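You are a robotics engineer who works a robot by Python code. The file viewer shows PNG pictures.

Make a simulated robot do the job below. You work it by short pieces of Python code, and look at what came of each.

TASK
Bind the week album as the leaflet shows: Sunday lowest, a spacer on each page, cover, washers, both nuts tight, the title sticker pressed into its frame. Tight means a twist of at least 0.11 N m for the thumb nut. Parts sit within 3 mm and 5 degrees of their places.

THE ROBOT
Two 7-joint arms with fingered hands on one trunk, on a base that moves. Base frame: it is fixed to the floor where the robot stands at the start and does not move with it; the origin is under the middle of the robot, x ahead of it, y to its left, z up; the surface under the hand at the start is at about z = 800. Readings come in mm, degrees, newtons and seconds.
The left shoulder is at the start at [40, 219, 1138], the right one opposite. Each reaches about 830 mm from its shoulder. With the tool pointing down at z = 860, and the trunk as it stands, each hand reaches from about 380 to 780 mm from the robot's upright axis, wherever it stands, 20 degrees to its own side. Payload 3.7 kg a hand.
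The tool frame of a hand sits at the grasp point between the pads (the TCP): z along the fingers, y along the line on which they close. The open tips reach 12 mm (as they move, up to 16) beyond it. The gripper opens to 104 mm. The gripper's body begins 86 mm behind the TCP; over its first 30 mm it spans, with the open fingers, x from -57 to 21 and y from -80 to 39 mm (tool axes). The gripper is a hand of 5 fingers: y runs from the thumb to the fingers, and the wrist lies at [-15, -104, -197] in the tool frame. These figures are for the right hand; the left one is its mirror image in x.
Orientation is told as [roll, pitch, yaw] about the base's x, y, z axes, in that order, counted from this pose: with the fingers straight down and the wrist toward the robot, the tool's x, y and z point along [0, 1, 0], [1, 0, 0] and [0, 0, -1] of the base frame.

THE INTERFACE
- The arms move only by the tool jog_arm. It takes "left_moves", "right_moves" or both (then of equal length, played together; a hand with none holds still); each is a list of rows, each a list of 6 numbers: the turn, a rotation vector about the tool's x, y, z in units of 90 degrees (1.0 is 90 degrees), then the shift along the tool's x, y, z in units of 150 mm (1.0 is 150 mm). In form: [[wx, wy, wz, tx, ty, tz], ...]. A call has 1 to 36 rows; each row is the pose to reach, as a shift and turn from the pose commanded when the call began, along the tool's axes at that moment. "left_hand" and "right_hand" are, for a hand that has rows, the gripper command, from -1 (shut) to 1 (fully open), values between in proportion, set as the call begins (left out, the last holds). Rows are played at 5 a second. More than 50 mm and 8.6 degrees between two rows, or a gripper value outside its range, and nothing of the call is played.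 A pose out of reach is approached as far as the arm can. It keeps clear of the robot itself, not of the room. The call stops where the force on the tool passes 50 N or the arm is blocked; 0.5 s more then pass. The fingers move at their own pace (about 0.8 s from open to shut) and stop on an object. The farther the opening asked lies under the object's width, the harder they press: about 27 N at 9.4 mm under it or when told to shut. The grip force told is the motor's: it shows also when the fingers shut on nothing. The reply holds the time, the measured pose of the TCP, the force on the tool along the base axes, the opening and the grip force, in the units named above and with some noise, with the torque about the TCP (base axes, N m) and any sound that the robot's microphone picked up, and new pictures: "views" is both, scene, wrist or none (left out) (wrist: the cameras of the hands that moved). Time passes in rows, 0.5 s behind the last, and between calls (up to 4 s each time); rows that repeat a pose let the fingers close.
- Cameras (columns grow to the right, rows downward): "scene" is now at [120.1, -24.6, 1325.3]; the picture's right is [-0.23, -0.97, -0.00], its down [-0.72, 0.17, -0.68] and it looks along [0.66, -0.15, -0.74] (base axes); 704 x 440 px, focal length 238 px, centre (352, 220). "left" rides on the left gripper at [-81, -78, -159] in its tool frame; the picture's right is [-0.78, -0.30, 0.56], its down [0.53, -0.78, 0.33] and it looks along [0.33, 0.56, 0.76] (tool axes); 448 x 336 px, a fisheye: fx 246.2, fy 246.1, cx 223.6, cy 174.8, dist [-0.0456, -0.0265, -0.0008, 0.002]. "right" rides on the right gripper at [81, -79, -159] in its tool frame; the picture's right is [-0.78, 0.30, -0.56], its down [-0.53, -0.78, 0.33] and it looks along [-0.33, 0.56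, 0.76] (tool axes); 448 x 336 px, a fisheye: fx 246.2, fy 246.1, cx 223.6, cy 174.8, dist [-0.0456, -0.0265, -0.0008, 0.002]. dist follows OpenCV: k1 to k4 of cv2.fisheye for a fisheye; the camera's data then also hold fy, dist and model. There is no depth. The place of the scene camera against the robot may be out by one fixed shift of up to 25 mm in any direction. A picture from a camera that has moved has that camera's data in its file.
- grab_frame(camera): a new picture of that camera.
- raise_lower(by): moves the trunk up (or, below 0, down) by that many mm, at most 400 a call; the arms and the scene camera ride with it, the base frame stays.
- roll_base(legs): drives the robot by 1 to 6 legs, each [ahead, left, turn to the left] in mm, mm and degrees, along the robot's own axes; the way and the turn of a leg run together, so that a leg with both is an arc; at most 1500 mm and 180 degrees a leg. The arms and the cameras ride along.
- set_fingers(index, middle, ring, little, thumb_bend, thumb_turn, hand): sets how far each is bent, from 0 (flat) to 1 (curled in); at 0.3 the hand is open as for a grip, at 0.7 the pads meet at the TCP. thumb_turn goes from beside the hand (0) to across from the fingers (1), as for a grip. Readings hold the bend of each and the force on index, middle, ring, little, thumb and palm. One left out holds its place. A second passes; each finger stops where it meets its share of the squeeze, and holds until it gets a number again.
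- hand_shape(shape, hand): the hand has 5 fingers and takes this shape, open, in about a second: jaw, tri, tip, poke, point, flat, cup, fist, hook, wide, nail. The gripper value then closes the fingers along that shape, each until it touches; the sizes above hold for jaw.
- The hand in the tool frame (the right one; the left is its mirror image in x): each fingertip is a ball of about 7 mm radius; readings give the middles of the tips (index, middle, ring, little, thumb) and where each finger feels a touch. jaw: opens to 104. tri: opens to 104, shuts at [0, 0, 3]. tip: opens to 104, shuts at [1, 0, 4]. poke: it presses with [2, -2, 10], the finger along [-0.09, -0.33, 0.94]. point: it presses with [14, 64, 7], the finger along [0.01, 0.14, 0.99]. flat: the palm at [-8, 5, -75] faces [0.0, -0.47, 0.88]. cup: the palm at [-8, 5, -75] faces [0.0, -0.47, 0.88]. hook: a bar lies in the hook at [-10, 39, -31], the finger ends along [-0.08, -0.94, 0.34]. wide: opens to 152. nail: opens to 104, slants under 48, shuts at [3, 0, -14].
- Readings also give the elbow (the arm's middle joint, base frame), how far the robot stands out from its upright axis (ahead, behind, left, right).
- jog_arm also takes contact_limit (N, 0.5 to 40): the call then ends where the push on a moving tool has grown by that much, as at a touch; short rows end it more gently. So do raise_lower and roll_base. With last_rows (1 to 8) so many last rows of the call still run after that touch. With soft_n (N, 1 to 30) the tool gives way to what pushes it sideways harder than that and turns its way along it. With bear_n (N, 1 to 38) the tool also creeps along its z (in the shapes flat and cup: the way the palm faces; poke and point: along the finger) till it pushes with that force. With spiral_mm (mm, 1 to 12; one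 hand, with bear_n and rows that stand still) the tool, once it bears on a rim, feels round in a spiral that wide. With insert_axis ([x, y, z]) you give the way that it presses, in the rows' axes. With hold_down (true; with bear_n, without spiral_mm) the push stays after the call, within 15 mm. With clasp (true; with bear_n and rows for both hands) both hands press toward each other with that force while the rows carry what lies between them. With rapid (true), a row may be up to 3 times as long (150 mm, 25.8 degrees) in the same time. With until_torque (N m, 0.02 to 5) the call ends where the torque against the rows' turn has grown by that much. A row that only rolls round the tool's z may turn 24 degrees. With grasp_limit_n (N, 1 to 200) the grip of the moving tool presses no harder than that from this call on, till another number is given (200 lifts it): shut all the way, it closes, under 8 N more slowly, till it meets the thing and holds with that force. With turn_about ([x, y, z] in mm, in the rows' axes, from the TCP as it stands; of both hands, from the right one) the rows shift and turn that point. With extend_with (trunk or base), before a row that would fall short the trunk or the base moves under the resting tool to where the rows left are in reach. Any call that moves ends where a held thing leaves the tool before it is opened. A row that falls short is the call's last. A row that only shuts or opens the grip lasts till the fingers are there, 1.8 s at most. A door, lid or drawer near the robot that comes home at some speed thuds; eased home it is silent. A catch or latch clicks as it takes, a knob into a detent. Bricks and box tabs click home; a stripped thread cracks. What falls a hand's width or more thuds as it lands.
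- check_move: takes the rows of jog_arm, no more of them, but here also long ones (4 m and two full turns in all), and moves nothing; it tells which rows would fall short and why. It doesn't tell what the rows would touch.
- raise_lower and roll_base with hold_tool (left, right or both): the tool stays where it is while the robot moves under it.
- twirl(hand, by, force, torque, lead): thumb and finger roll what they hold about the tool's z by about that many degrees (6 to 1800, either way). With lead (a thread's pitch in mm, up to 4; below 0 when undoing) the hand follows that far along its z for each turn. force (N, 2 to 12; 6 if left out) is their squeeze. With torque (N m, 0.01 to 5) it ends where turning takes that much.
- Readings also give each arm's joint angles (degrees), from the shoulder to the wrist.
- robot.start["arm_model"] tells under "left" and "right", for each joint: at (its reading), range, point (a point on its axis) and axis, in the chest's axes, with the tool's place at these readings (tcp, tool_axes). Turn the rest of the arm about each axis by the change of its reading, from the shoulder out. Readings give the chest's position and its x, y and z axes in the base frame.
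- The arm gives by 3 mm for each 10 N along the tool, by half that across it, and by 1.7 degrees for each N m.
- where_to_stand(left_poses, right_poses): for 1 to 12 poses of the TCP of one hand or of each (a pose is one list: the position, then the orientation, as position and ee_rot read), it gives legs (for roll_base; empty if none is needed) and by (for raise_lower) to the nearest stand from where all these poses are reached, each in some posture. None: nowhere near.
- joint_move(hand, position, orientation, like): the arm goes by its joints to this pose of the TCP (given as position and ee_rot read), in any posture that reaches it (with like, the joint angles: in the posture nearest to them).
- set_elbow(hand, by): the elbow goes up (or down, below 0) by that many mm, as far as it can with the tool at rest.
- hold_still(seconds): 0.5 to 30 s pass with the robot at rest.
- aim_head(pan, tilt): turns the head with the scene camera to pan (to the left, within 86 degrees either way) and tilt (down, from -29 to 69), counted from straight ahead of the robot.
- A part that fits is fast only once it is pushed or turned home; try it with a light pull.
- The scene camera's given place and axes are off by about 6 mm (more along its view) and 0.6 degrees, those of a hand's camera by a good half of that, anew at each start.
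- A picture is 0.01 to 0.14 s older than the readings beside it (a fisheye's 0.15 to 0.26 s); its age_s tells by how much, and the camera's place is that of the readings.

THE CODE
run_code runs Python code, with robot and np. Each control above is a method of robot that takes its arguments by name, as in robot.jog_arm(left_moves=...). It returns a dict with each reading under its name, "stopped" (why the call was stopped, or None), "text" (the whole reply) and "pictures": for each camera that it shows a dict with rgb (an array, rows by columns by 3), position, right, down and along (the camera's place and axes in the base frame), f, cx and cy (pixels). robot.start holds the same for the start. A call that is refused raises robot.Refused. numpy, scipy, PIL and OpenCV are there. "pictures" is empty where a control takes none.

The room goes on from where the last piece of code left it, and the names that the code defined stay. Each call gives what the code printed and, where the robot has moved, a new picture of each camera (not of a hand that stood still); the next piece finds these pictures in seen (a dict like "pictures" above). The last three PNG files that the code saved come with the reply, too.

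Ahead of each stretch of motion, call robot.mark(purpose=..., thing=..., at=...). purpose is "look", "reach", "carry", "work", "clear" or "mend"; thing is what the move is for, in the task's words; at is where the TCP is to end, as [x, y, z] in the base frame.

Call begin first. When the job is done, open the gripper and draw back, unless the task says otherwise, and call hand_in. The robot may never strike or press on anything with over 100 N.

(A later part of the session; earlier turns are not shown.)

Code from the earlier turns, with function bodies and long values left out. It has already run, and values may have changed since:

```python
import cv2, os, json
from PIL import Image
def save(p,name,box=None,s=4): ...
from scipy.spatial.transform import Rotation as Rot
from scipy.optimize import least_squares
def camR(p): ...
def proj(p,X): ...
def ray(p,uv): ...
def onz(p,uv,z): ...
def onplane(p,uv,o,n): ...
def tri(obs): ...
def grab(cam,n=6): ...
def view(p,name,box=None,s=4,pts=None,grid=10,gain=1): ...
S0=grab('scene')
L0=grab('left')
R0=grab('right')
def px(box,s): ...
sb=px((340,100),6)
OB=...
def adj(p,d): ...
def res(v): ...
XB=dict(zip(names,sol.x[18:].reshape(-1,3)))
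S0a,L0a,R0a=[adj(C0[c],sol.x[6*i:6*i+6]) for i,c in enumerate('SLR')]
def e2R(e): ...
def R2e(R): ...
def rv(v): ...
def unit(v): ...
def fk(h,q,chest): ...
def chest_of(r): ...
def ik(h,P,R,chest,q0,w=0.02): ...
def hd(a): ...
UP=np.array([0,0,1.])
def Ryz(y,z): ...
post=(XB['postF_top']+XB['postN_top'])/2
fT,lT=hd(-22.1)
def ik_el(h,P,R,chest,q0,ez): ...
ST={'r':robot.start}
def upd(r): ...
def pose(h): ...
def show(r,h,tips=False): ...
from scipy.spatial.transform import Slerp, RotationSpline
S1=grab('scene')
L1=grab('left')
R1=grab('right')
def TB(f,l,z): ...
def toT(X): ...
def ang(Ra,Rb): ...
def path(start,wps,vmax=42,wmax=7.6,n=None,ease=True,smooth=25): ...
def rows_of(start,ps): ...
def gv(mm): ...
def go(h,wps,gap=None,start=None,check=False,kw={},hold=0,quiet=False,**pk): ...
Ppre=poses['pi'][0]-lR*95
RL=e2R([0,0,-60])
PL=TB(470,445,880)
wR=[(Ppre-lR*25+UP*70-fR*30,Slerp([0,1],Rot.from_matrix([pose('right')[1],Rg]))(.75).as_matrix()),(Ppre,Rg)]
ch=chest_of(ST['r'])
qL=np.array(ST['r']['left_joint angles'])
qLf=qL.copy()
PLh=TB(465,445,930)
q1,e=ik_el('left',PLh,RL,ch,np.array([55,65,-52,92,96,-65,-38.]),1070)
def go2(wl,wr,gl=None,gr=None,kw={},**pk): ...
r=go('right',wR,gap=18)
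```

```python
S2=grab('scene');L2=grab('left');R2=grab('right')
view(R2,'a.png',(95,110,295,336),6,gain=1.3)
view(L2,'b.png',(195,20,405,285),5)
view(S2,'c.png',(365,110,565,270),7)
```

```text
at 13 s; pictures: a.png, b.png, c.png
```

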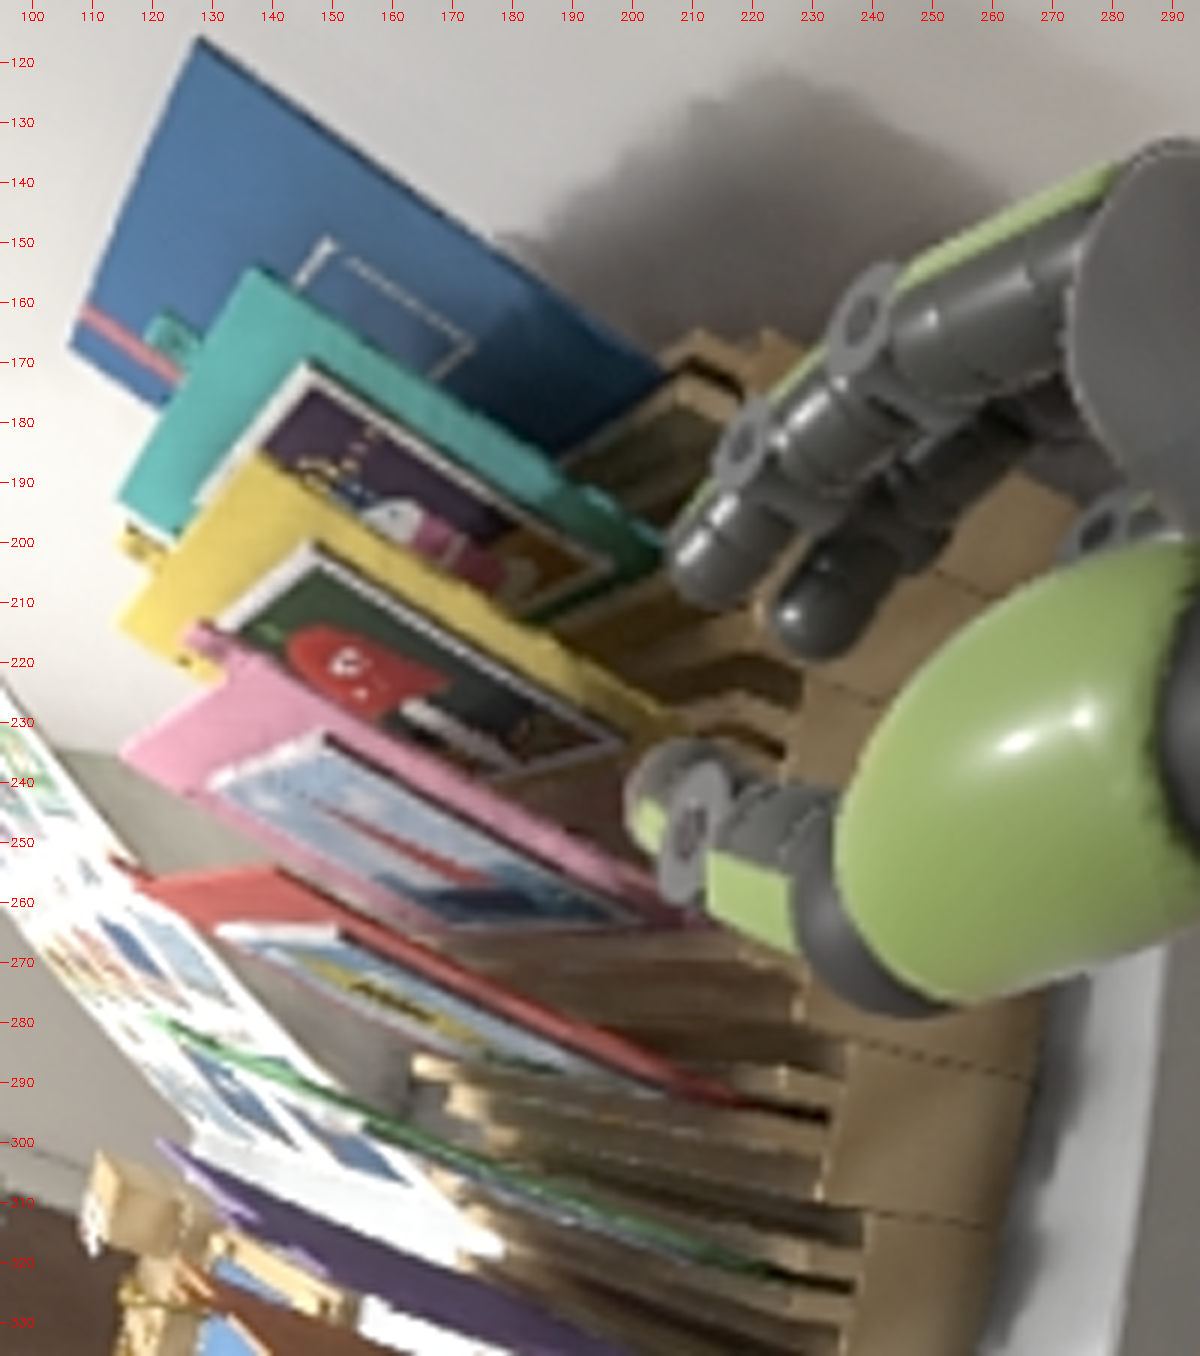

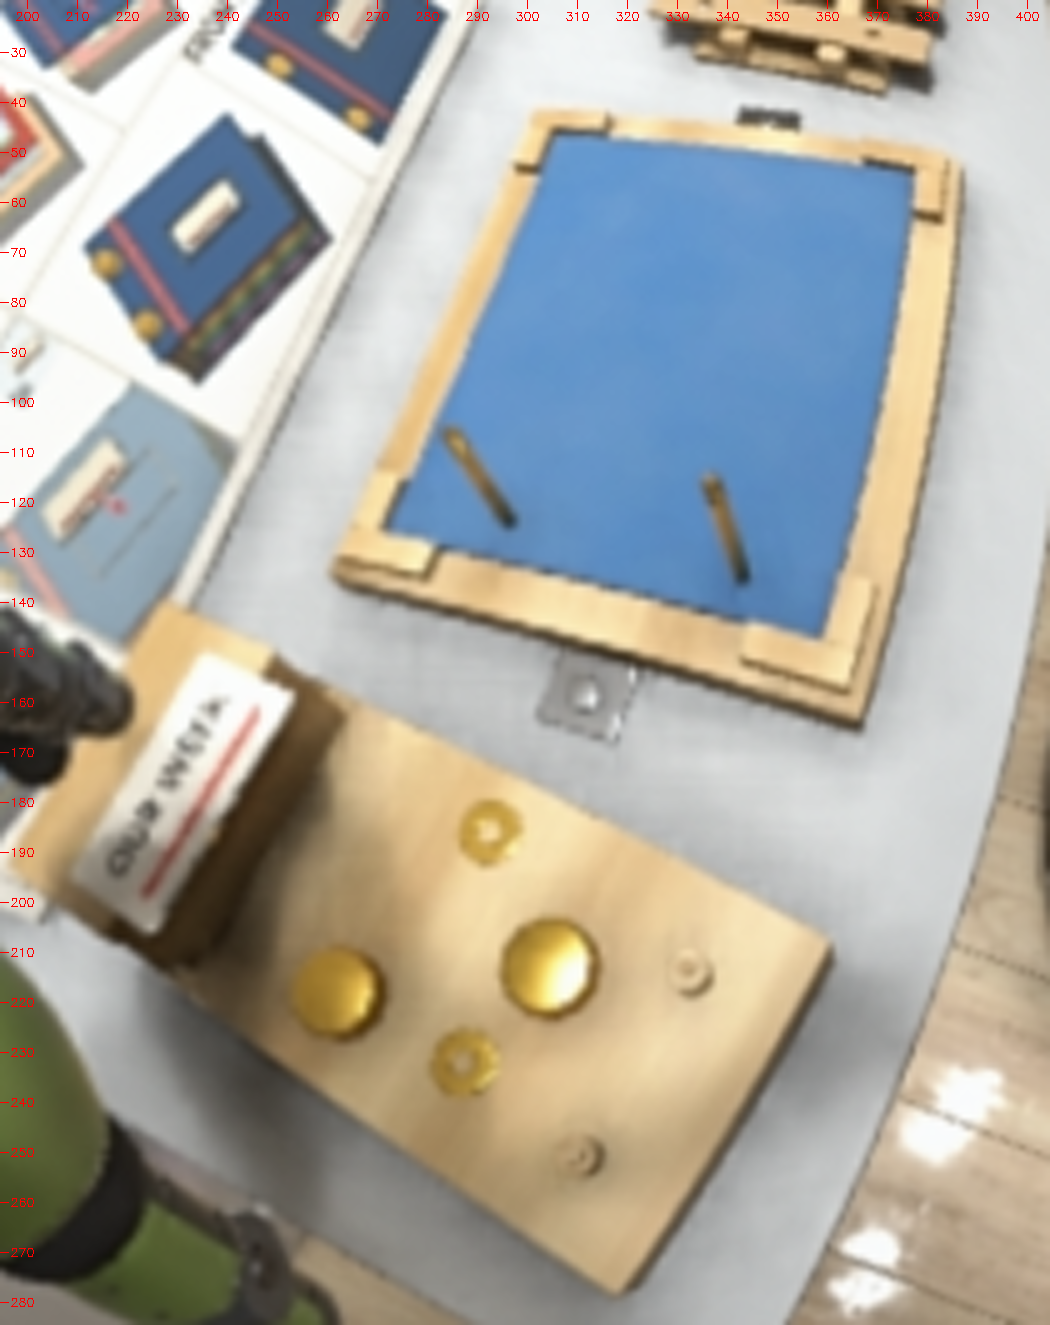

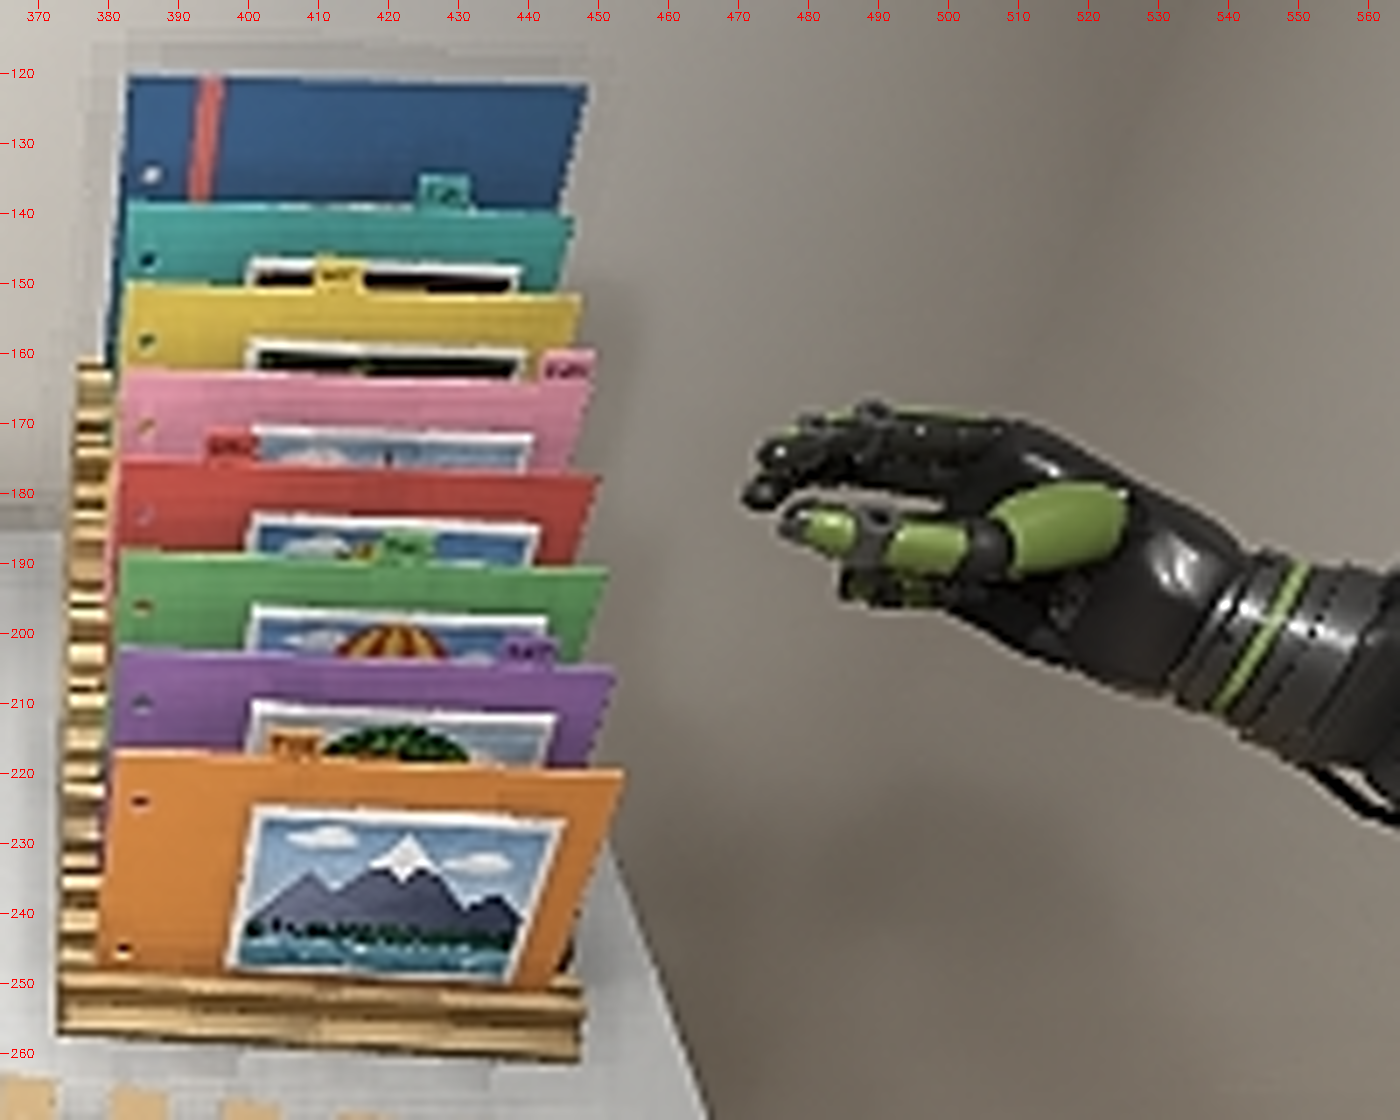

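```python
ra=px((95,110),6); sc=px((365,110),7); lb=px((195,20),5)
PIC=dict(S0=S0,L0=L0,R0=R0,S1=S1,L1=L1,R1=R1,S2=S2,L2=L2,R2=R2)
OB2={k:{c+'0':uv for c,uv in o.items()} for k,o in OB.items()}
def add(pic,f,**kw):
    for k,xy in kw.items(): OB2.setdefault(k,{})[pic]=f(*xy)
add('R2',ra,co_TR=(198,36),co_TL=(68,345),te_TR=(255,264),te_TL=(114,497),ye_TR=(258,457),ye_TL=(115,625),pi_TL=(120,753),re_TR=(277,865),gr_TR=(152,1013),pu_TR=(160,1142))
add('S2',sc,co_TL=(127,74),co_TR=(588,85),co_h1=(151,174),te_TL=(127,201),te_TR=(574,215),te_h1=(148,259),ye_TL=(125,282),ye_TR=(582,294),ye_h1=(147,341),pi_TL=(123,369),pi_h1=(146,426),re_TL=(120,461),re_TR=(602,476),re_h1=(145,514),gr_TL=(118,552),gr_TR=(609,567),gr_h1=(143,605),pu_TL=(116,650),pu_TR=(617,666),pu_h1=(142,703),or_TL=(113,752),or_TR=(624,770),or_h1=(140,801),or_h2=(123,948))
add('S0',sb,co_TR=(880,100),te_TR=(857,208),ye_TR=(855,271))
add('L2',lb,postF_base=(511,523),postF_top=(451,432),postN_base=(742,578),postN_top=(710,480),back_FL=(382,527),back_NL=(822,636),back_FR=(552,137),back_NR=(914,172),washR=(490,832),washL=(465,1062),nutN=(550,966),nutF=(338,991),pegR=(688,972),pegL=(580,1157),stk_FR=(203,651),stk_NR=(297,695),stk_NL=(153,934),stk_FL=(72,880))
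Pr,Rr=pose('right'); tips=np.array(ST['r']['right_fingertips'])
KNOWN=[('R2',Pr+Rr@tips[0],ra(710,567),1.),('R2',Pr+Rr@tips[1],ra(812,617),1.),('S2',Pr+Rr@tips[0],sc(773,456),.7),('S2',Pr+Rr@tips[1],sc(759,492),.5),('S2',Pr+Rr@tips[4],sc(797,522),.7)]
def adjc(p,d):
    q=dict(p); R=camR(p); q['position']=p['position']+R@d[:3]; q['right'],q['down'],q['along']=(R@rv(d[3:6])).T; return q
def run_ba():
    global XB,CAL
    names=list(OB2); X0=np.array([XB[k] if k in XB else tri([(PIC[c],uv) for c,uv in OB2[k].items()])[0] for k in names])
    def res(v):
        cal={c:v[6*i:6*i+6] for i,c in enumerate('SLR')}; X=v[18:].reshape(-1,3); r=[]
        for c in PIC:
            idx=[i for i,k in enumerate(names) if c in OB2[k]]
            if idx: r+=list(((proj(adjc(PIC[c],cal[c[0]]),X[idx])-np.array([OB2[names[i]][c] for i in idx]))/.4).ravel())
        for c,Xk,uv,s in KNOWN: r+=list((proj(adjc(PIC[c],cal[c[0]]),Xk)[0]-uv)/s)
        r+=list(v[0:3]/12)+list(v[3:6]/.45)+list(v[6:9]/2.5)+list(v[9:12]/.3)+list(v[12:15]/2.5)+list(v[15:18]/.3)
        for pre in ['sp','back','stk']:
            z=X[[i for i,k in enumerate(names) if k.startswith(pre)],2]; r+=list((z-z.mean())/.4)
        return np.array(r)
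    sol=least_squares(res,np.r_[np.zeros(18),X0.ravel()],loss='soft_l1')
    CAL={c:sol.x[6*i:6*i+6] for i,c in enumerate('SLR')}; XB=dict(zip(names,sol.x[18:].reshape(-1,3)))
    print(CAL,np.sqrt(np.mean(sol.fun**2)))
run_ba()
for c,Xk,uv,s in KNOWN: print(c,proj(adjc(PIC[c],CAL[c[0]]),Xk)[0]-uv)
for k in XB: print(k,toT(XB[k]).round(1),end='; ')
```

```text
{'S': array([-6.85,  0.95,  3.24, -0.08,  0.05,  0.05]), 'L': array([-1.31,  1.28, -5.79, -0.  ,  0.11, -0.09]), 'R': array([ 2.37, -2.06,  0.28,  0.3 , -0.07, -0.32])} 2.927539306624853
R2 [-0.48  0.16]
R2 [-0.25 -0.08]
S2 [0.07 0.81]
S2 [0.15 1.  ]
S2 [0.12 0.5 ]
postF_base [505.9 298.  814.4]; postN_base [436.1 297.2 813.5]; postF_top [505.9 298.2 860.6]; postN_top [436.1 298.2 862. ]; back_FL [543.  309.7 817.3]; back_FR [543.9 141.7 817.2]; back_NR [411.9 140.  817.2]; back_NL [410.4 308.7 817.4]; nutF [487.1 433.9 831.2]; nutN [440.4 408.6 831.3]; washR [471.  384.  825.4]; washL [452.1 436.3 824.6]; pegL [415.6 444.4 826.6]; pegR [410.2 397.9 827.8]; stk_FR [540.2 373.6 868.3]; stk_NR [510.2 376.4 867.8]; stk_NL [517.2 440.1 868.1]; stk_FL [546.6 437.5 868.1]; leaf_BR [612.1  37.  805.9]; leaf_wash [697.   58.4 955.8]; sp0F [501.5  59.2 818.9]; sp0N [431.7  67.8 818.9]; sp1F [496.6  20.7 818.9]; sp1N [426.8  29.2 818.9]; sp2F [491.9 -17.9 818.9]; sp2N [422.   -9.4 818.9]; sp3F [487.4 -56.7 818.9]; sp3N [417.8 -48.5 818.9]; sp4F [482.6 -95.5 818.9]; sp4N [412.9 -87.  818.9]; sp5F [ 478.  -134.2  818.9]; sp5N [ 408.  -125.8  818.9]; sp6F [ 472.9 -173.3  818.9]; sp6N [ 403.4 -164.4  818.9]; or_TL [574.6 -46.3 921.2]; or_TR [ 566.9 -212.2  922.2]; or_h1 [568.2 -56.4 902.9]; or_h2 [559.9 -56.1 832.5]; pu_TL [608.3 -48.4 936. ]; pu_TR [ 591.9 -203.3  963.8]; pu_h1 [602.8 -58.3 916.5]; gr_TL [642.4 -50.1 950.1]; gr_TR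 [ 625.1 -206.7  973.6]; gr_h1 [638.5 -59.9 929.3]; re_TL [676.5 -51.8 964. ]; re_TR [ 667.6 -216.7  964.9]; re_h1 [672.3 -61.6 943.1]; pi_TL [710.  -53.5 979. ]; pi_h1 [704.8 -63.4 958.5]; ye_TL [743.8 -55.1 993.4]; ye_h1 [740.8 -65.8 971. ]; te_TL [ 778.1  -57.4 1007.4]; te_h1 [773.9 -67.  986.2]; co_TL [ 814.7  -57.3 1039.4]; co_h1 [ 806.7  -69.2 1003.7]; rack_NL [542.5 -34.3 804.5]; rack_NR [ 532.  -222.3  806.1]; co_TR [ 806.8 -227.5 1039.8]; te_TR [ 769.5 -222.3 1007.7]; ye_TR [ 735.  -220.2  992.8];
at 13 s; pictures: none, as the robot has not moved
```

```python
del OB2['pu_TR']['R2'],OB2['gr_TR']['R2']
run_ba()
from scipy.ndimage import map_coordinates
def cal(p,c): return adjc(p,CAL[c])
def samp(im,uv):
    return np.stack([map_coordinates(im[...,c],[uv[...,1],uv[...,0]],order=1,mode='nearest') for c in range(3)],-1)
HUE={'or':(27,10),'pu':(275,22),'gr':(125,25),'re':(1,11),'pi':(338,16),'ye':(49,10),'te':(174,16),'co':(212,14),'sp':(33,9)}
def hsv(c):
    h=cv2.cvtColor((np.clip(c,0,255)/255).astype(np.float32).reshape(-1,1,3),cv2.COLOR_RGB2HSV).reshape(c.shape); return h
def like(c,key):
    h=hsv(c)
    if key=='wh': return (h[...,1]<.2)&(h[...,2]>.6)
    h0,w=HUE[key]; return (np.abs((h[...,0]-h0+180)%360-180)<w)&(h[...,1]>.17)&(h[...,2]>.1)
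# plate frame: origin between the two holes on the top face, x to the free edge, y to the top (far) edge, z out of the face
def plate_pts(dim,n=(22,16)):
    x0,x1,y0,y1,T=dim; A=[];D=[];N=[];I=[]
    for i,(a,b,nn,m) in enumerate([((x0,y1),(x1,y1),(0,1),n[0]),((x1,y1),(x1,y0),(1,0),n[1]),((x0,y0),(x1,y0),(0,-1),n[0]),((x0,y0),(x0,y1),(-1,0),n[1])]):
        a=np.array(a+(0,),float); b=np.array(b+(0,),float)
        for s in np.linspace(.04,.96,m): A.append(a+(b-a)*s); D.append(unit(b-a)); N.append(nn+(0,)); I.append(i)
    return np.array(A),np.array(D),np.array(N,float),np.array(I)
def silh(p,O,R,dim,n):
    A,D,N,I=plate_pts(dim,n); W=lambda X:X@R.T+O
    u=proj(p,W(A)); t=proj(p,W(A+D))-u; t/=np.linalg.norm(t,axis=1)[:,None]; nn=np.c_[t[:,1],-t[:,0]]
    nn*=np.sign(((proj(p,W(A+N))-u)*nn).sum(1))[:,None]
    ub=proj(p,W(A-[0,0,dim[4]])); back=((ub-u)*nn).sum(1)>0
    return np.where(back[:,None],ub,u),nn,back,I
def find_edges(p,O,R,dim,key,w,n,sides=None,mask=None):
    im=p['rgb'].astype(np.float32); u,nn,back,I=silh(p,O,R,dim,n)
    ts=np.arange(-w-3,w+3.01,.25); pr=samp(im,u[:,None]+ts[None,:,None]*nn[:,None]); lk=like(pr,key); out=[]
    for i in range(len(u)):
        if sides is not None and I[i] not in sides: continue
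        if not(4<u[i,0]<im.shape[1]-5 and 4<u[i,1]<im.shape[0]-5): continue
        if mask is not None and mask[int(u[i,1]),int(u[i,0])]: continue
        g=np.linalg.norm(pr[i,4:]-pr[i,:-4],axis=1); g=np.r_[0,0,g,0,0]; best=None
        for j in range(12,len(ts)-12):
            if g[j]>=g[j-1] and g[j]>=g[j+1] and g[j]>10 and lk[i,j-10:j-5].mean()>.7 and (key in('sp','wh') or lk[i,j+7:j+12].mean()<.5):
                sc_=g[j]/(1+(ts[j]/w)**2)
                if best is None or sc_>best[0]: best=(sc_,j)
        if best is None: continue
        j=best[1]; ci=pr[i,j-8:j-5].mean(0); co=pr[i,j+6:j+9].mean(0); d=co-ci
        if d@d<15**2: continue
        al=np.clip((pr[i,j-6:j+7]-ci)@d/(d@d),0,1); off=ts[j-6]-.125+.25*(1-al).sum()
        out.append((i,u[i]+off*nn[i],nn[i],back[i]))
    return out
def fit_plate(pics,O,R,dim,key,sig=(6,6,6,4,4,4),dsig=None,ws=(5,3,2,1.5),n=(22,16),pts=[],verbose=True,sides={},masks={},esig={},prior=None):
    """pics: dict name->calibrated picture; pts: (name, plate point, pixel, sigma)"""
    O0,R0_,dim0=np.array(O,float),R,np.array(dim,float); v=np.zeros(11)
    ds=np.array(dsig if dsig is not None else [1e-3]*5,float)
    get=lambda v:(O0+R0_@v[:3],R0_@rv(v[3:6]),dim0+v[6:]*ds)
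    for w in ws:
        O,R,dim=get(v); E={k:find_edges(p,O,R,dim,key,w,n,sides.get(k),masks.get(k)) for k,p in pics.items()}
        def res(v):
            O,R,dim=get(v); A=plate_pts(dim,n)[0]; r=[]
            for k,e in E.items():
                if not e: continue
                a=A[[x[0] for x in e]]-np.outer([x[3] for x in e],[0,0,dim[4]])
                r+=list(((proj(pics[k],a@R.T+O)-np.array([x[1] for x in e]))*np.array([x[2] for x in e])).sum(1)/esig.get(k,.4))
            for k,a,uv,s in pts: r+=list((proj(pics[k],R@np.array(a,float)+O)[0]-uv)/s)
            if prior: r+=list(prior(O,R))
            return np.r_[r,v[:6]/np.array(sig),v[6:]]
        s=least_squares(res,v,loss='cauchy' if w<4 else 'soft_l1',x_scale=1.,diff_step=None); v=s.x
    O,R,dim=get(v)
    if verbose:
        i=0; txt=''
        for k,e in E.items():
            rr=s.fun[i:i+len(e)]*esig.get(k,.4); i+=len(e); I=plate_pts(dim,n)[3][[x[0] for x in e]] if e else np.array([])
            txt+=f' {k}:'+','.join(f'{(I==q).sum()}({np.median(rr[I==q]):.1f})' if (I==q).any() else '-' for q in range(4))
        print('fit',key,txt)
    return O,R,dim,E
def draw_plate(p,O,R,dim,name,s=5,pad=14,E=None,extra=None,gain=1,box=None):
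    u=silh(p,O,R,dim,(22,16))[0]
    if box is None: box=[max(0,int(u[:,0].min()-pad)),max(0,int(u[:,1].min()-pad)),int(u[:,0].max()+pad),int(u[:,1].max()+pad)]
    im=view(p,None,box,s,gain=gain,grid=20); f=lambda q:(int(round((q[0]-box[0]+.5)*s-.5)),int(round((q[1]-box[1]+.5)*s-.5)))
    for q in u: cv2.circle(im,f(q),1,(255,255,0),-1)
    for e in (E or []): cv2.circle(im,f(e[1]),2,(255,0,0),1)
    for y in (35,-35):
        for a in np.linspace(0,6.28,13): cv2.circle(im,f(proj(p,O+R@[3*np.cos(a),y+3*np.sin(a),0])[0]),0,(0,255,255),-1)
    if extra is not None:
        for q in proj(p,extra): cv2.drawMarker(im,f(q),(255,0,255),cv2.MARKER_CROSS,7,1)
    if name: Image.fromarray(im).save(name)
    return im
def mosaic(ims,name):
    H=max(i.shape[0] for i in ims); Image.fromarray(np.hstack([np.pad(i,((0,H-i.shape[0]),(0,4),(0,0))) for i in ims])).save(name)
CP={k:cal(PIC[k],k[0]) for k in ['S0','S2','R0','R1','R2']}
fR,lR=hd(-25.0); uP=UP*np.cos(np.radians(6.5))+fR*np.sin(np.radians(6.5)); RP=np.array([-lR,uP,np.cross(-lR,uP)]).T
RACK={}
for k in ['or','pu','gr','re','pi','ye','te','co']:
    dim=[-10,155,-56,56,2] if k!='co' else [-12,158,-68,68,2.5]
    O=XB[k+'_TL']-RP@[dim[0],dim[3],-1.5]
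    pts=[(c,(0,35,0),uv,.35) for c,uv in OB2[k+'_h1'].items() if c in CP]+([(c,(0,-35,0),uv,.35) for c,uv in OB2['or_h2'].items()] if k=='or' else [])
    O,R,dim,E=fit_plate(CP,O,RP,dim,k,sig=(3,3,3,2,1,1),dsig=[2,3,.01,3,.3],pts=pts,sides={c:(0,1,3) for c in CP},ws=(3,2,1.5))
    RACK[k]=(O,R,dim,E); print(k,toT(O),np.degrees(Rot.from_matrix(RP.T@R).as_rotvec()),dim,'grip pt',toT(O+R@[dim[1],0,-1]))
O,R,dim,E=RACK['pi']
mosaic([draw_plate(CP[c],O,R,dim,None,E=E[c],s=4) for c in ['S2','R1','R2']],'a.png')
```

```text
{'S': array([-6.6 ,  5.21,  4.94,  0.22,  0.07,  0.11]), 'L': array([-1.49,  1.49, -3.32,  0.01,  0.3 , -0.11]), 'R': array([ 2.01, -2.07,  1.98,  0.2 , -0.08, -0.3 ])} 0.5332762598209237
fit or  S0:19(-0.0),11(-0.2),-,9(-0.0) S2:19(0.1),12(0.1),-,4(-0.2) R0:21(0.0),3(-0.6),-,14(0.0) R1:20(-0.2),-,-,13(-0.1) R2:2(-0.7),-,-,3(1.4)
or [565.39 -56.72 864.62] [-1.72 -0.01 -0.2 ] [-10.43 155.96 -56.    56.98   2.11] grip pt [ 558.39 -212.52  863.94]
fit pu  S0:20(0.1),5(-0.3),-,4(-0.8) S2:19(0.2),6(0.1),-,6(-0.5) R0:18(-0.1),8(0.0),-,8(0.0) R1:20(-0.5),10(0.1),-,10(0.2) R2:14(-0.1),4(-0.9),-,14(0.2)
pu [597.23 -58.78 879.82] [-3.54 -0.64  0.44] [ -9.89 154.47 -56.    57.28   2.18] grip pt [ 588.86 -213.01  881.08]
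fit gr  S0:20(0.1),5(-0.2),-,4(-0.5) S2:20(0.3),5(-0.2),-,3(-0.5) R0:21(-0.0),8(-0.1),-,8(0.0) R1:20(-0.4),8(0.2),-,9(0.1) R2:11(0.2),4(-0.0),-,10(-0.4)
gr [631.65 -60.22 894.07] [-2.98 -0.36  0.19] [ -9.65 154.77 -56.    57.08   2.14] grip pt [ 623.92 -214.8   894.56]
fit re  S0:17(-0.0),4(-0.1),-,4(-0.2) S2:19(0.1),5(0.3),-,5(-0.3) R0:18(0.1),7(0.0),-,7(0.1) R1:18(-0.4),8(-0.5),-,8(0.0) R2:21(0.1),10(0.4),-,4(-0.3)
re [666.54 -62.28 907.49] [-1.82 -0.84  0.51] [ -9.79 154.86 -56.    55.47   1.98] grip pt [ 657.61 -216.88  909.  ]
fit pi  S0:21(-0.1),4(0.1),-,2(-0.2) S2:21(-0.1),5(0.2),-,2(-0.5) R0:21(0.0),6(-0.1),-,7(0.1) R1:19(-0.4),7(-0.2),-,7(0.1) R2:19(0.7),8(0.2),-,10(-0.2)
pi [698.4  -64.3  922.48] [-4.31 -1.17  0.97] [ -9.75 154.66 -56.    54.79   4.91] grip pt [ 688.83 -218.63  925.35]
fit ye  S0:19(0.1),3(-0.2),-,4(-0.0) S2:19(0.1),3(0.1),-,4(-0.1) R0:17(0.1),-,-,6(0.0) R1:18(-0.4),2(-0.1),-,6(0.0) R2:18(0.0),11(0.0),-,4(-0.1)
ye [733.78 -66.46 936.34] [-2.1  -0.45  0.41] [-10.2  154.28 -56.    56.6    3.34] grip pt [ 725.91 -220.54  937.44]
fit te  S0:20(-0.0),4(-0.2),-,4(-1.2) S2:20(-0.0),4(-0.0),-,4(-0.9) R0:16(0.1),-,-,6(0.2) R1:19(-0.4),6(0.0),-,6(0.1) R2:19(0.1),13(0.1),-,3(-0.4)
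te [770.67 -67.99 949.63] [-0.19 -1.44  0.68] [-10.44 154.6  -56.    57.29   2.21] grip pt [ 760.2  -222.22  951.78]
fit co  S0:20(0.1),5(-0.1),-,5(-0.0) S2:20(0.3),5(-0.0),-,5(-0.1) R0:18(0.3),-,-,6(-0.0) R1:20(-0.2),7(0.2),-,6(0.1) R2:19(-0.2),11(-0.2),-,4(0.2)
co [802.34 -69.9  967.68] [-1.22 -0.24  0.15] [-11.85 157.69 -68.    71.53   2.6 ] grip pt [ 794.75 -227.4   968.04]
at 13 s; pictures: a.png
```

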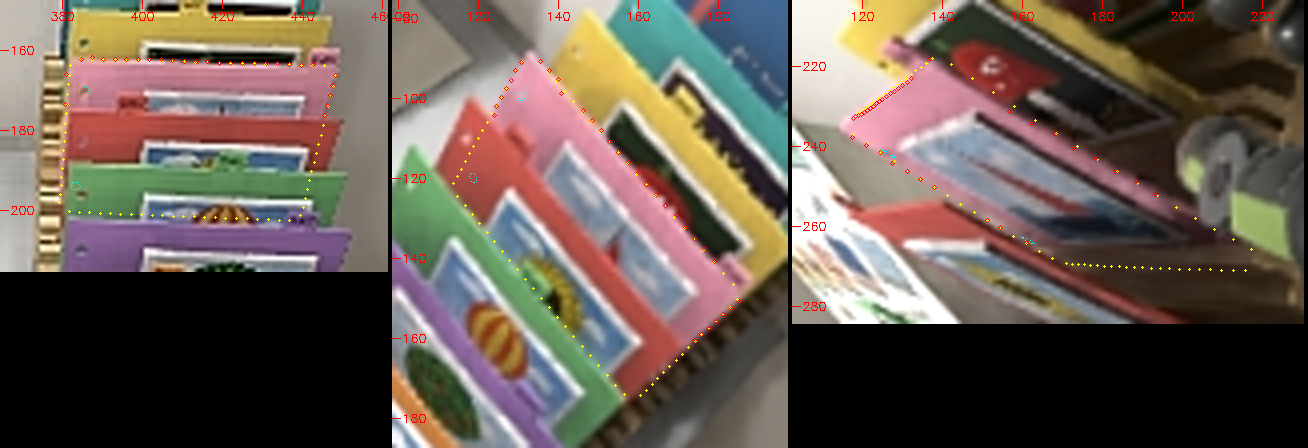

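```python
def rob(r,c=1.): r=np.asarray(r,float); return np.sign(r)*c*np.sqrt(np.log1p((r/c)**2))
def fit_plate(pics,O,R,dim,key,sig=(6,6,6,4,4,4),dsig=None,ws=(5,3,2,1.5),n=(22,16),pts=[],verbose=True,sides={},masks={},esig={},prior=None):
    O0,R0_,dim0=np.array(O,float),R,np.array(dim,float); v=np.zeros(11)
    ds=np.array(dsig if dsig is not None else [0]*5,float)
    get=lambda v:(O0+R0_@v[:3],R0_@rv(v[3:6]),dim0+v[6:]*ds)
    for w in ws:
        O,R,dim=get(v); E={k:find_edges(p,O,R,dim,key,w,n,sides.get(k),masks.get(k)) for k,p in pics.items()}
        def eres(v):
            O,R,dim=get(v); A=plate_pts(dim,n)[0]; r={}
            for k,e in E.items():
                if not e: continue
                a=A[[x[0] for x in e]]-np.outer([x[3] for x in e],[0,0,dim[4]])
                r[k]=((proj(pics[k],a@R.T+O)-np.array([x[1] for x in e]))*np.array([x[2] for x in e])).sum(1)
            return r
        def res(v):
            O,R,dim=get(v); r=[]
            for k,x in eres(v).items(): r+=list(rob(x/esig.get(k,.5),max(1.,w/1.5)))
            for k,a,uv,s in pts: r+=list((proj(pics[k],R@np.array(a,float)+O)[0]-uv)/s)
            if prior: r+=list(prior(O,R))
            return np.r_[r,v[:6]/np.array(sig),v[6:]]
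        s=least_squares(res,v,method='lm'); v=s.x
    O,R,dim=get(v)
    if verbose:
        txt=''
        for k,rr in eres(v).items():
            I=plate_pts(dim,n)[3][[x[0] for x in E[k]]]
            txt+=f' {k}:'+','.join(f'{(I==q).sum()}({np.median(rr[I==q]):.1f})' if (I==q).any() else '-' for q in range(4))
        print('fit',key,txt)
    return O,R,dim,E
PG=[-10,155,-57,57,2]
uP=UP*np.cos(np.radians(8.3))+fR*np.sin(np.radians(8.3)); RP=np.array([-lR,uP,np.cross(-lR,uP)]).T; bP=-RP[:,2]
for k in ['or','pu','gr','re','pi','ye','te']:
    pts=[(c,(0,35,0),uv,.35) for c,uv in OB2[k+'_h1'].items() if c in CP]
    O,R,dim,E=fit_plate(CP,RACK[k][0],RP,PG,k,sig=(3,3,3,.7,.4,.2),pts=pts,sides={c:(0,1,3) for c in CP},ws=(2,1.5),verbose=False)
    RACK[k]=(O,R,dim,E); print(k,toT(O),np.degrees(Rot.from_matrix(RP.T@R).as_rotvec()),'grip pt',toT(O+R@[155,22,-1]))
Rg=Ryz(bP,lR)
def grip_pt(k,depth=8,y=22): O,R=RACK[k][:2]; return O+R@[RACK[k][2][1]-depth,y,-1]+bP*.7
G=grip_pt('pi'); print(G)
robot.mark(purpose='reach',thing='Sunday page',at=[float(x) for x in G])
r=go('right',[(G-lR*24,Rg)],gap=12,vmax=25); print(r['right_fingertips'])
R3=grab('right',3); view(R3,'a.png',(130,150,280,290),6,gain=1.4,pts=proj(cal(R3,'R'),[RACK[k][0]+RACK[k][1]@[155,y,-1] for k in ['re','pi','ye'] for y in (-30,0,22,57)]))
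```

```text
or [564.42 -56.79 865.01] [-0.57 -0.02 -0.01] grip pt [ 560.89 -211.82  886.57]
pu [597.45 -58.41 880.46] [-1.09 -0.19  0.07] grip pt [ 593.7  -213.4   902.27]
gr [632.05 -60.21 894.28] [-0.7  -0.29  0.06] grip pt [ 627.88 -215.17  916.15]
re [666.06 -62.12 906.68] [-0.56 -0.54 -0.02] grip pt [ 661.14 -217.08  928.43]
pi [698.91 -63.87 922.38] [-1.16 -0.16  0.15] grip pt [ 695.3  -218.83  944.39]
ye [733.95 -66.06 936.4 ] [-0.47 -0.05  0.15] grip pt [ 730.37 -221.02  958.42]
te [768.79 -67.65 950.52] [ 0.04 -0.54  0.35] grip pt [ 763.8  -222.46  973.31]
[ 565.91 -457.39  944.26]
stopped None | t 14.4 | right [554.7, -478.7, 943.6] [89.9, 8.1, -25.4] F [0.6, -0.4, -1.1] M [0.01, -0.02, 0.04] gap 13.0 grip 0.0 ff [0.1, 0.0, 0.0, 0.1, 0.0, 0.0]
   q [13.2, 57.1, -9.9, 75.0, 143.8, -43.3, 7.1] elbow [99.8, -517.0, 972.8] chest [68.9, -26.0, 1138.0]
[[9.1, 13.3, 3.6], [-9.3, 12.9, 4.2], [-25.6, -6.7, -55.4], [-36.9, -8.2, -61.5], [0.1, -13.7, 2.6]]
at 14 s; pictures: scene, right, a.png
```

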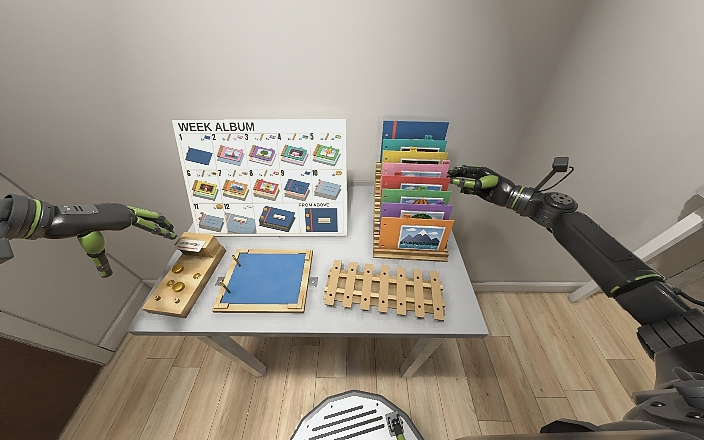

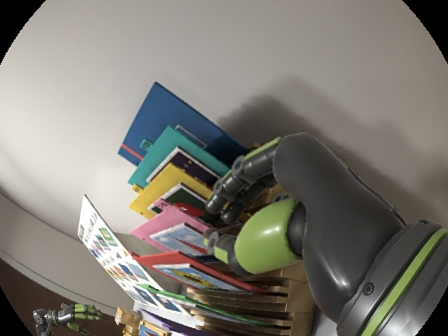

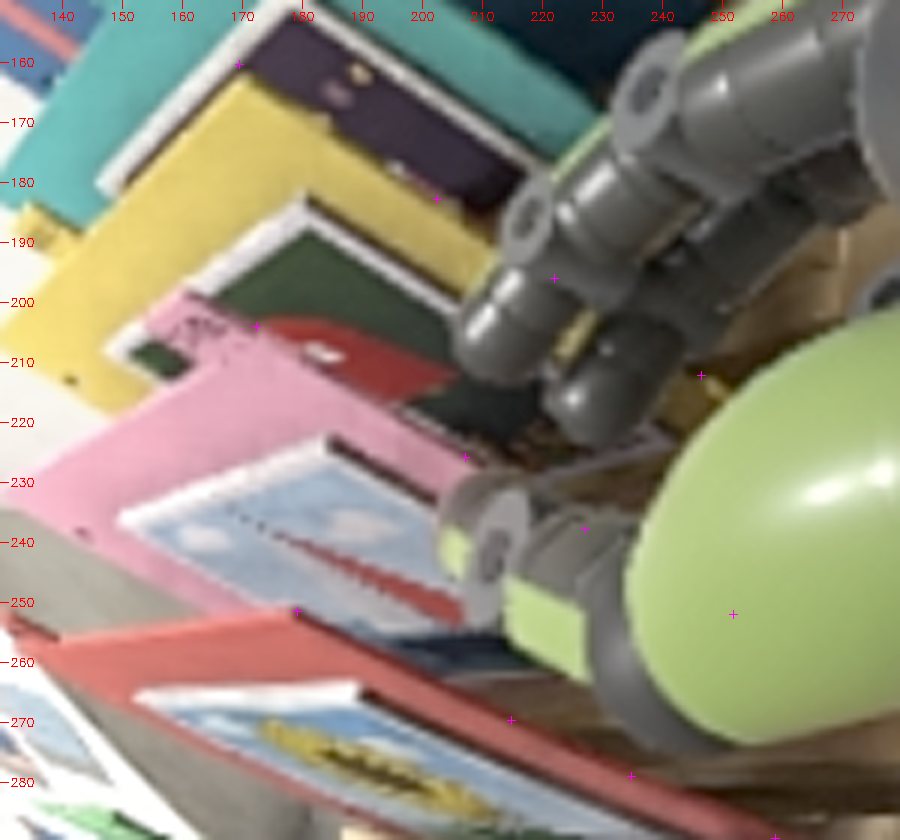

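```python
CP['R3']=cal(R3,'R')
def tcp_from(p,h):
    """tool pose that belongs to a (raw) wrist picture"""
    R=camR(p)@HE[h][1].T; return p['position']-R@HE[h][0],R
# nominal camera mounts from readings
def mount(h,n=10):
    ps=[grab(h,1) for i in range(n)]; return ps
print([np.round(p['position'],2) for p in mount('right',3)])
for k in ['pu','gr','re','pi','ye','te']:
    pts=[(c,(0,35,0),uv,.35) for c,uv in OB2[k+'_h1'].items() if c in CP]
    O,R,dim,E=fit_plate(CP,RACK[k][0],RP,PG,k,sig=(3,3,3,.7,.4,.2),pts=pts,sides={c:(0,1,3) for c in CP},ws=(2,1.5),verbose=False)
    RACK[k]=(O,R,dim,E); print(k,'grip pt',toT(O+R@[155,22,-1]))
G=grip_pt('pi',6.5); P,R=pose('right'); print(R.T@(G-P))
r=go('right',[(G,Rg)],vmax=6,kw=dict(contact_limit=4))
if not r['stopped']:
    r=upd(robot.jog_arm(right_moves=[[0]*6]*2,right_hand=-1)); show(r,'right',True)
R4=grab('right',3); view(R4,'a.png',(130,150,280,290),5,gain=1.4)
```

```text
[array([ 426.8, -594. , 1035.4]), array([ 426.8, -594. , 1035.4]), array([ 426.8, -594. , 1035.4])]
pu grip pt [ 593.87 -213.42  902.24]
gr grip pt [ 627.41 -215.09  916.38]
re grip pt [ 661.15 -217.18  928.56]
pi grip pt [ 694.55 -218.7   944.43]
ye grip pt [ 730.15 -221.    958.74]
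te grip pt [ 763.09 -222.14  973.17]
[ 0.77  0.18 22.65]
stopped None | t 16.0 | right [565.0, -459.2, 944.3] [89.8, 8.3, -24.9] F [-1.4, -1.4, -0.2] M [0.0, -0.02, -0.03] gap 12.9 grip 0.0 ff [0.1, 1.3, 0.0, 0.1, 0.0, 0.0]
   q [14.2, 54.7, -9.7, 77.2, 138.7, -41.6, 10.7] elbow [104.4, -510.7, 962.3] chest [68.9, -26.1, 1137.5]
stopped None | t 17.7 | right [565.4, -458.7, 944.1] [89.8, 8.3, -24.9] F [0.0, -0.4, 0.3] M [0.01, 0.08, -0.01] gap 0.0 grip 26.7 ff [13.3, 11.8, 0.1, 0.0, 25.9, 0.0]
   q [14.3, 54.7, -9.7, 77.2, 138.7, -41.6, 10.7] elbow [104.4, -510.7, 962.3] chest [69.1, -26.1, 1137.5]
   tips [[11.0, 4.0, 3.1], [-9.1, 5.3, 3.0], [-23.2, -7.6, -63.7], [-35.9, -7.3, -68.3], [0.6, -6.2, 1.3]] bend [0.71, 0.71, 1.0, 1.0, 0.7, 1.0]
at 18 s; pictures: scene, right, a.png
```

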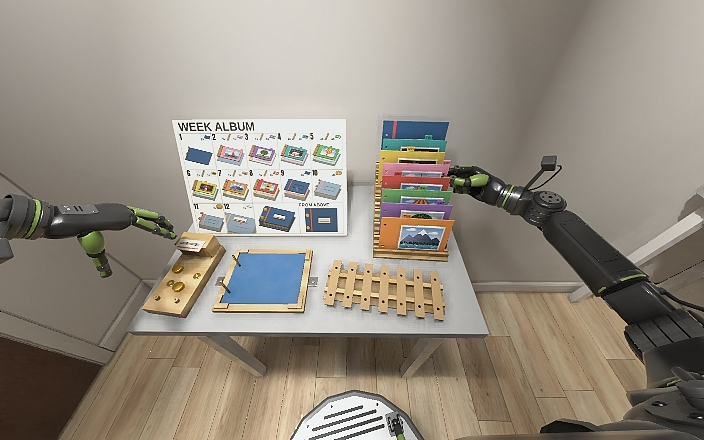

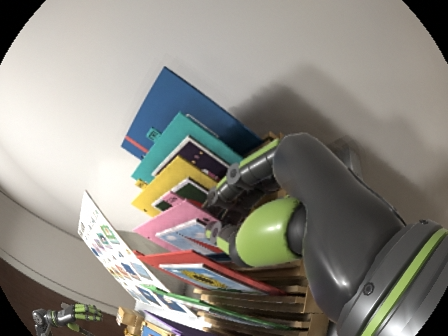

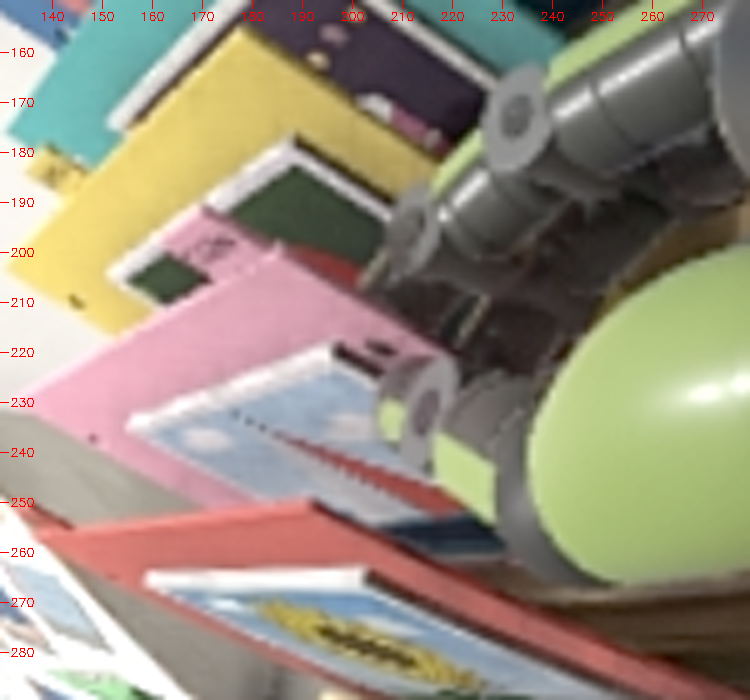

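```python
def inhand(O,R,h='right'):
    P,Rt=pose(h); return Rt.T@(O-P),Rt.T@R
def world(o,r,h='right'):
    P,Rt=pose(h); return P+Rt@o,Rt@r
RNOM=np.array([[0,0,-1],[1,0,0],[0,-1,0]],float).T   # plate axes in tool frame: x=-z, y=+x, z=-y
def ih_str(o,r): return f'in hand: origin {o.round(1)} rot {np.degrees(Rot.from_matrix(r@RNOM.T).as_rotvec()).round(2)} edge mid {(o+r@[155,0,0]).round(1)}'
IH=inhand(*RACK['pi'][:2]); print(ih_str(*IH))
robot.mark(purpose='carry',thing='Sunday page',at=[float(x) for x in TB(493,153,890)])
P,R=pose('right')
r=go('right',[(P+uP*30,R)],vmax=8,kw=dict(contact_limit=8))
Rp=cal(grab('right',3),'R'); Sp=cal(grab('scene',2),'S')
O,R,dim,E=fit_plate(dict(R=Rp,S=Sp),*world(*IH),PG,'pi',sig=(2,2,4,2,4,2),ws=(8,4,2,1.5))
IH=inhand(O,R); print(ih_str(*IH))
mosaic([draw_plate(Rp,O,R,dim,None,E=E['R'],s=5,gain=1.3),draw_plate(Sp,O,R,dim,None,E=E['S'],s=5)],'a.png')
```

```text
in hand: origin [-21.8  -0.8 148.5] rot [-0.67  0.05 -0.07] edge mid [-21.9  -2.6  -6.5]
stopped None | t 19.4 | right [570.2, -459.8, 973.9] [89.8, 8.3, -24.9] F [0.6, 0.2, 0.2] M [-0.01, -0.01, 0.02] gap 0.0 grip 26.6 ff [11.6, 12.3, 0.1, 0.0, 24.0, 0.0]
   q [16.6, 57.3, -10.7, 79.3, 137.6, -40.5, 15.5] elbow [106.1, -518.7, 977.2] chest [69.1, -26.0, 1137.5]
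fit pi  R:20(0.1),4(0.0),-,13(0.0) S:19(-0.1),5(0.1),-,8(0.1)
in hand: origin [-28.4  -8.  146. ] rot [ 1.83 -2.81  1.73] edge mid [-20.8  -2.9  -8.7]
at 19 s; pictures: scene, right, a.png
```

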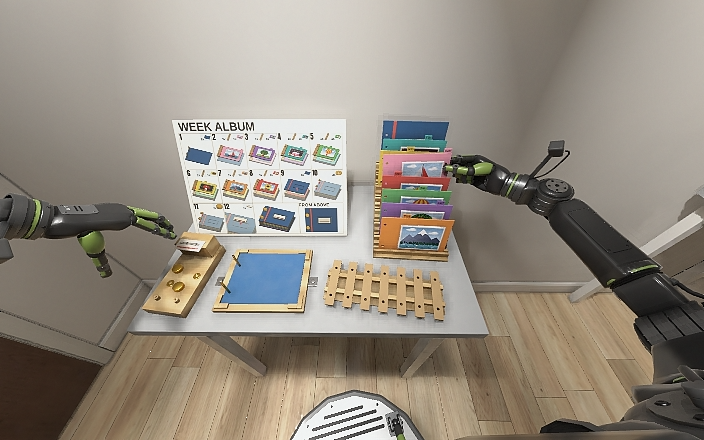

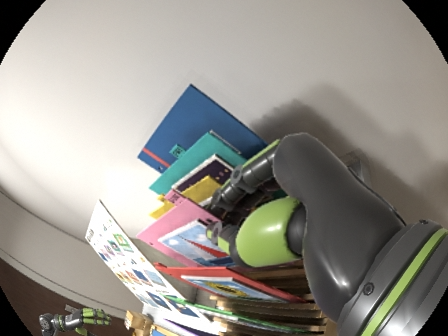

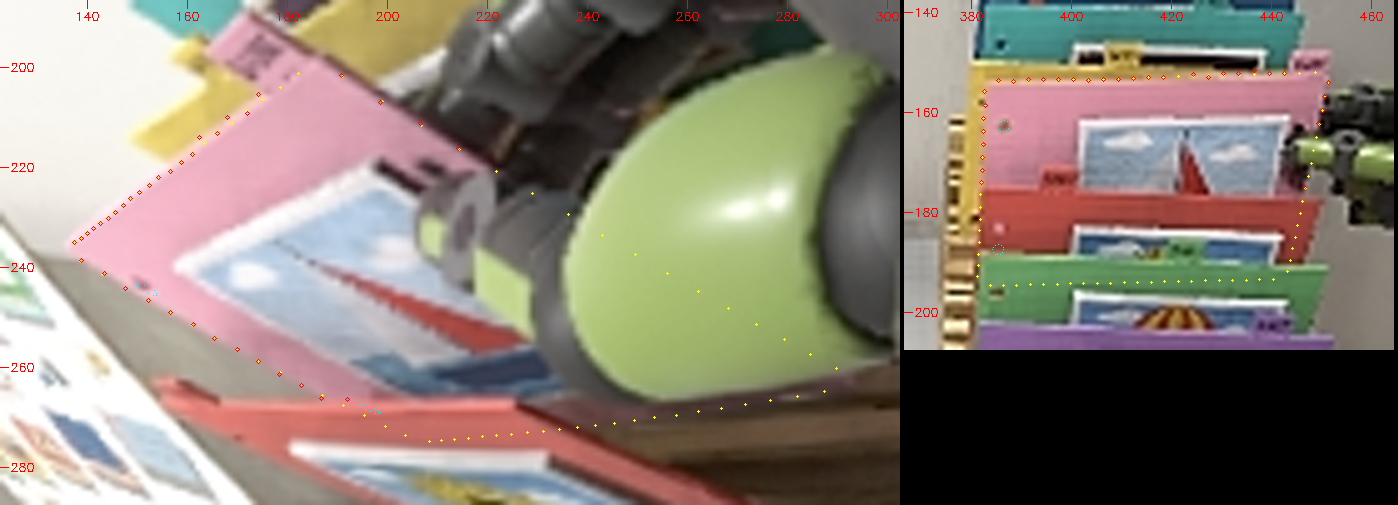

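```python
fJ,lJ=hd(-21.65); RJ=np.array([-lJ,fJ,UP]).T
POST=(XB['postF_top']+XB['postN_top'])/2; print(toT(POST))
def tilt(t): return RJ@rv([0,-t,0])      # free edge higher
def tool_for(O,R,ih): Rt=R@ih[1].T; return O-Rt@ih[0],Rt
def mixR(a,b,s): return Slerp([0,1],Rot.from_matrix([a,b]))(s).as_matrix()
Pp,Rpl=tool_for(POST+UP*22,tilt(9),IH); print(toT(Pp),R2e(Rpl))
P,R=pose('right')
wp=[(P+uP*100,R),(TB(610,-130,1085),mixR(R,Rpl,.55)),(TB(505,70,975),mixR(R,Rpl,.95)),(Pp,Rpl)]
go('right',wp,check=True,vmax=36)
```

```text
[471.74 297.98 859.47]
[494.21 152.18 901.99] [  11.56   79.   -102.76]
21 every row is in reach
right fingertips at the last pose, as now bent (base frame): [[521.0, -47.0, 899.0], [507.0, -40.0, 898.0], [465.0, -92.0, 920.0], [452.0, -92.0, 920.0], [514.0, -42.0, 909.0]]
at 19 s; pictures: scene
```

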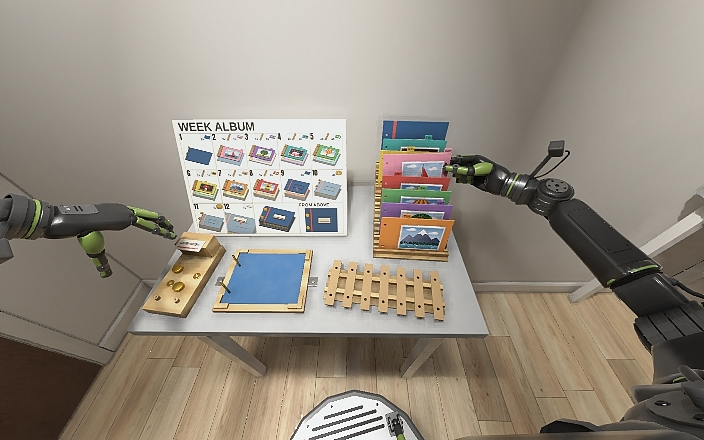

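```python
r=go('right',wp,vmax=36); print(r['left_position'],r['left_ee_rot'])
def shots(n=3):
    global RAW
    RAW=dict(R=grab('right',n),L=grab('left',n),S=grab('scene',2))
    return {k:cal(p,k) for k,p in RAW.items()}
def measure(key,dim,ih,ws=(10,5,2.5,1.5),sig=(3,3,8,3,5,3),draw=True,cams='LR',**k):
    global Q,FIT
    Q=shots()
    O,R,dim,E=fit_plate(Q,*world(*ih),dim,key,sig=sig,ws=ws,**k); FIT=(O,R,dim,E)
    ih=inhand(O,R); print(ih_str(*ih)); print('vs posts (x right,y far,z)',RJ.T@(O-POST),'rot',np.degrees(Rot.from_matrix(RJ.T@R).as_rotvec()),'dim',dim)
    if draw: mosaic([draw_plate(Q[c],O,R,dim,None,E=E[c],s=5,extra=[XB['postF_top'],XB['postN_top']]) for c in cams],'a.png')
    return ih
IH2=measure('pi',PG,IH)
```

```text
stopped None | t 24.7 | right [514.3, -45.0, 904.2] [10.6, 79.1, -103.5] F [0.3, -0.2, -0.7] M [-0.01, 0.0, 0.03] gap 0.0 grip 26.7 ff [12.1, 12.5, 0.1, 0.0, 24.1, 0.0]
   q [47.7, 31.9, -57.7, 114.7, 62.9, -66.7, 172.1] elbow [264.9, -427.9, 962.8] chest [70.5, -23.8, 1137.3]
[599.0, 239.0, 928.4] [-0.1, 0.0, -59.7]
fit pi  R:13(-0.1),3(-0.0),12(-0.1),16(0.1) L:-,2(0.3),-,-
in hand: origin [-29.7  -6.5 149.8] rot [ 1.99 -2.35  2.93] edge mid [-23.5  -1.   -5. ]
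vs posts (x right,y far,z) [-3.05 -2.52 22.28] rot [-1.33 -8.73 -0.34] dim [-10. 155. -57.  57.   2.]
at 25 s; pictures: scene, right, a.png
```

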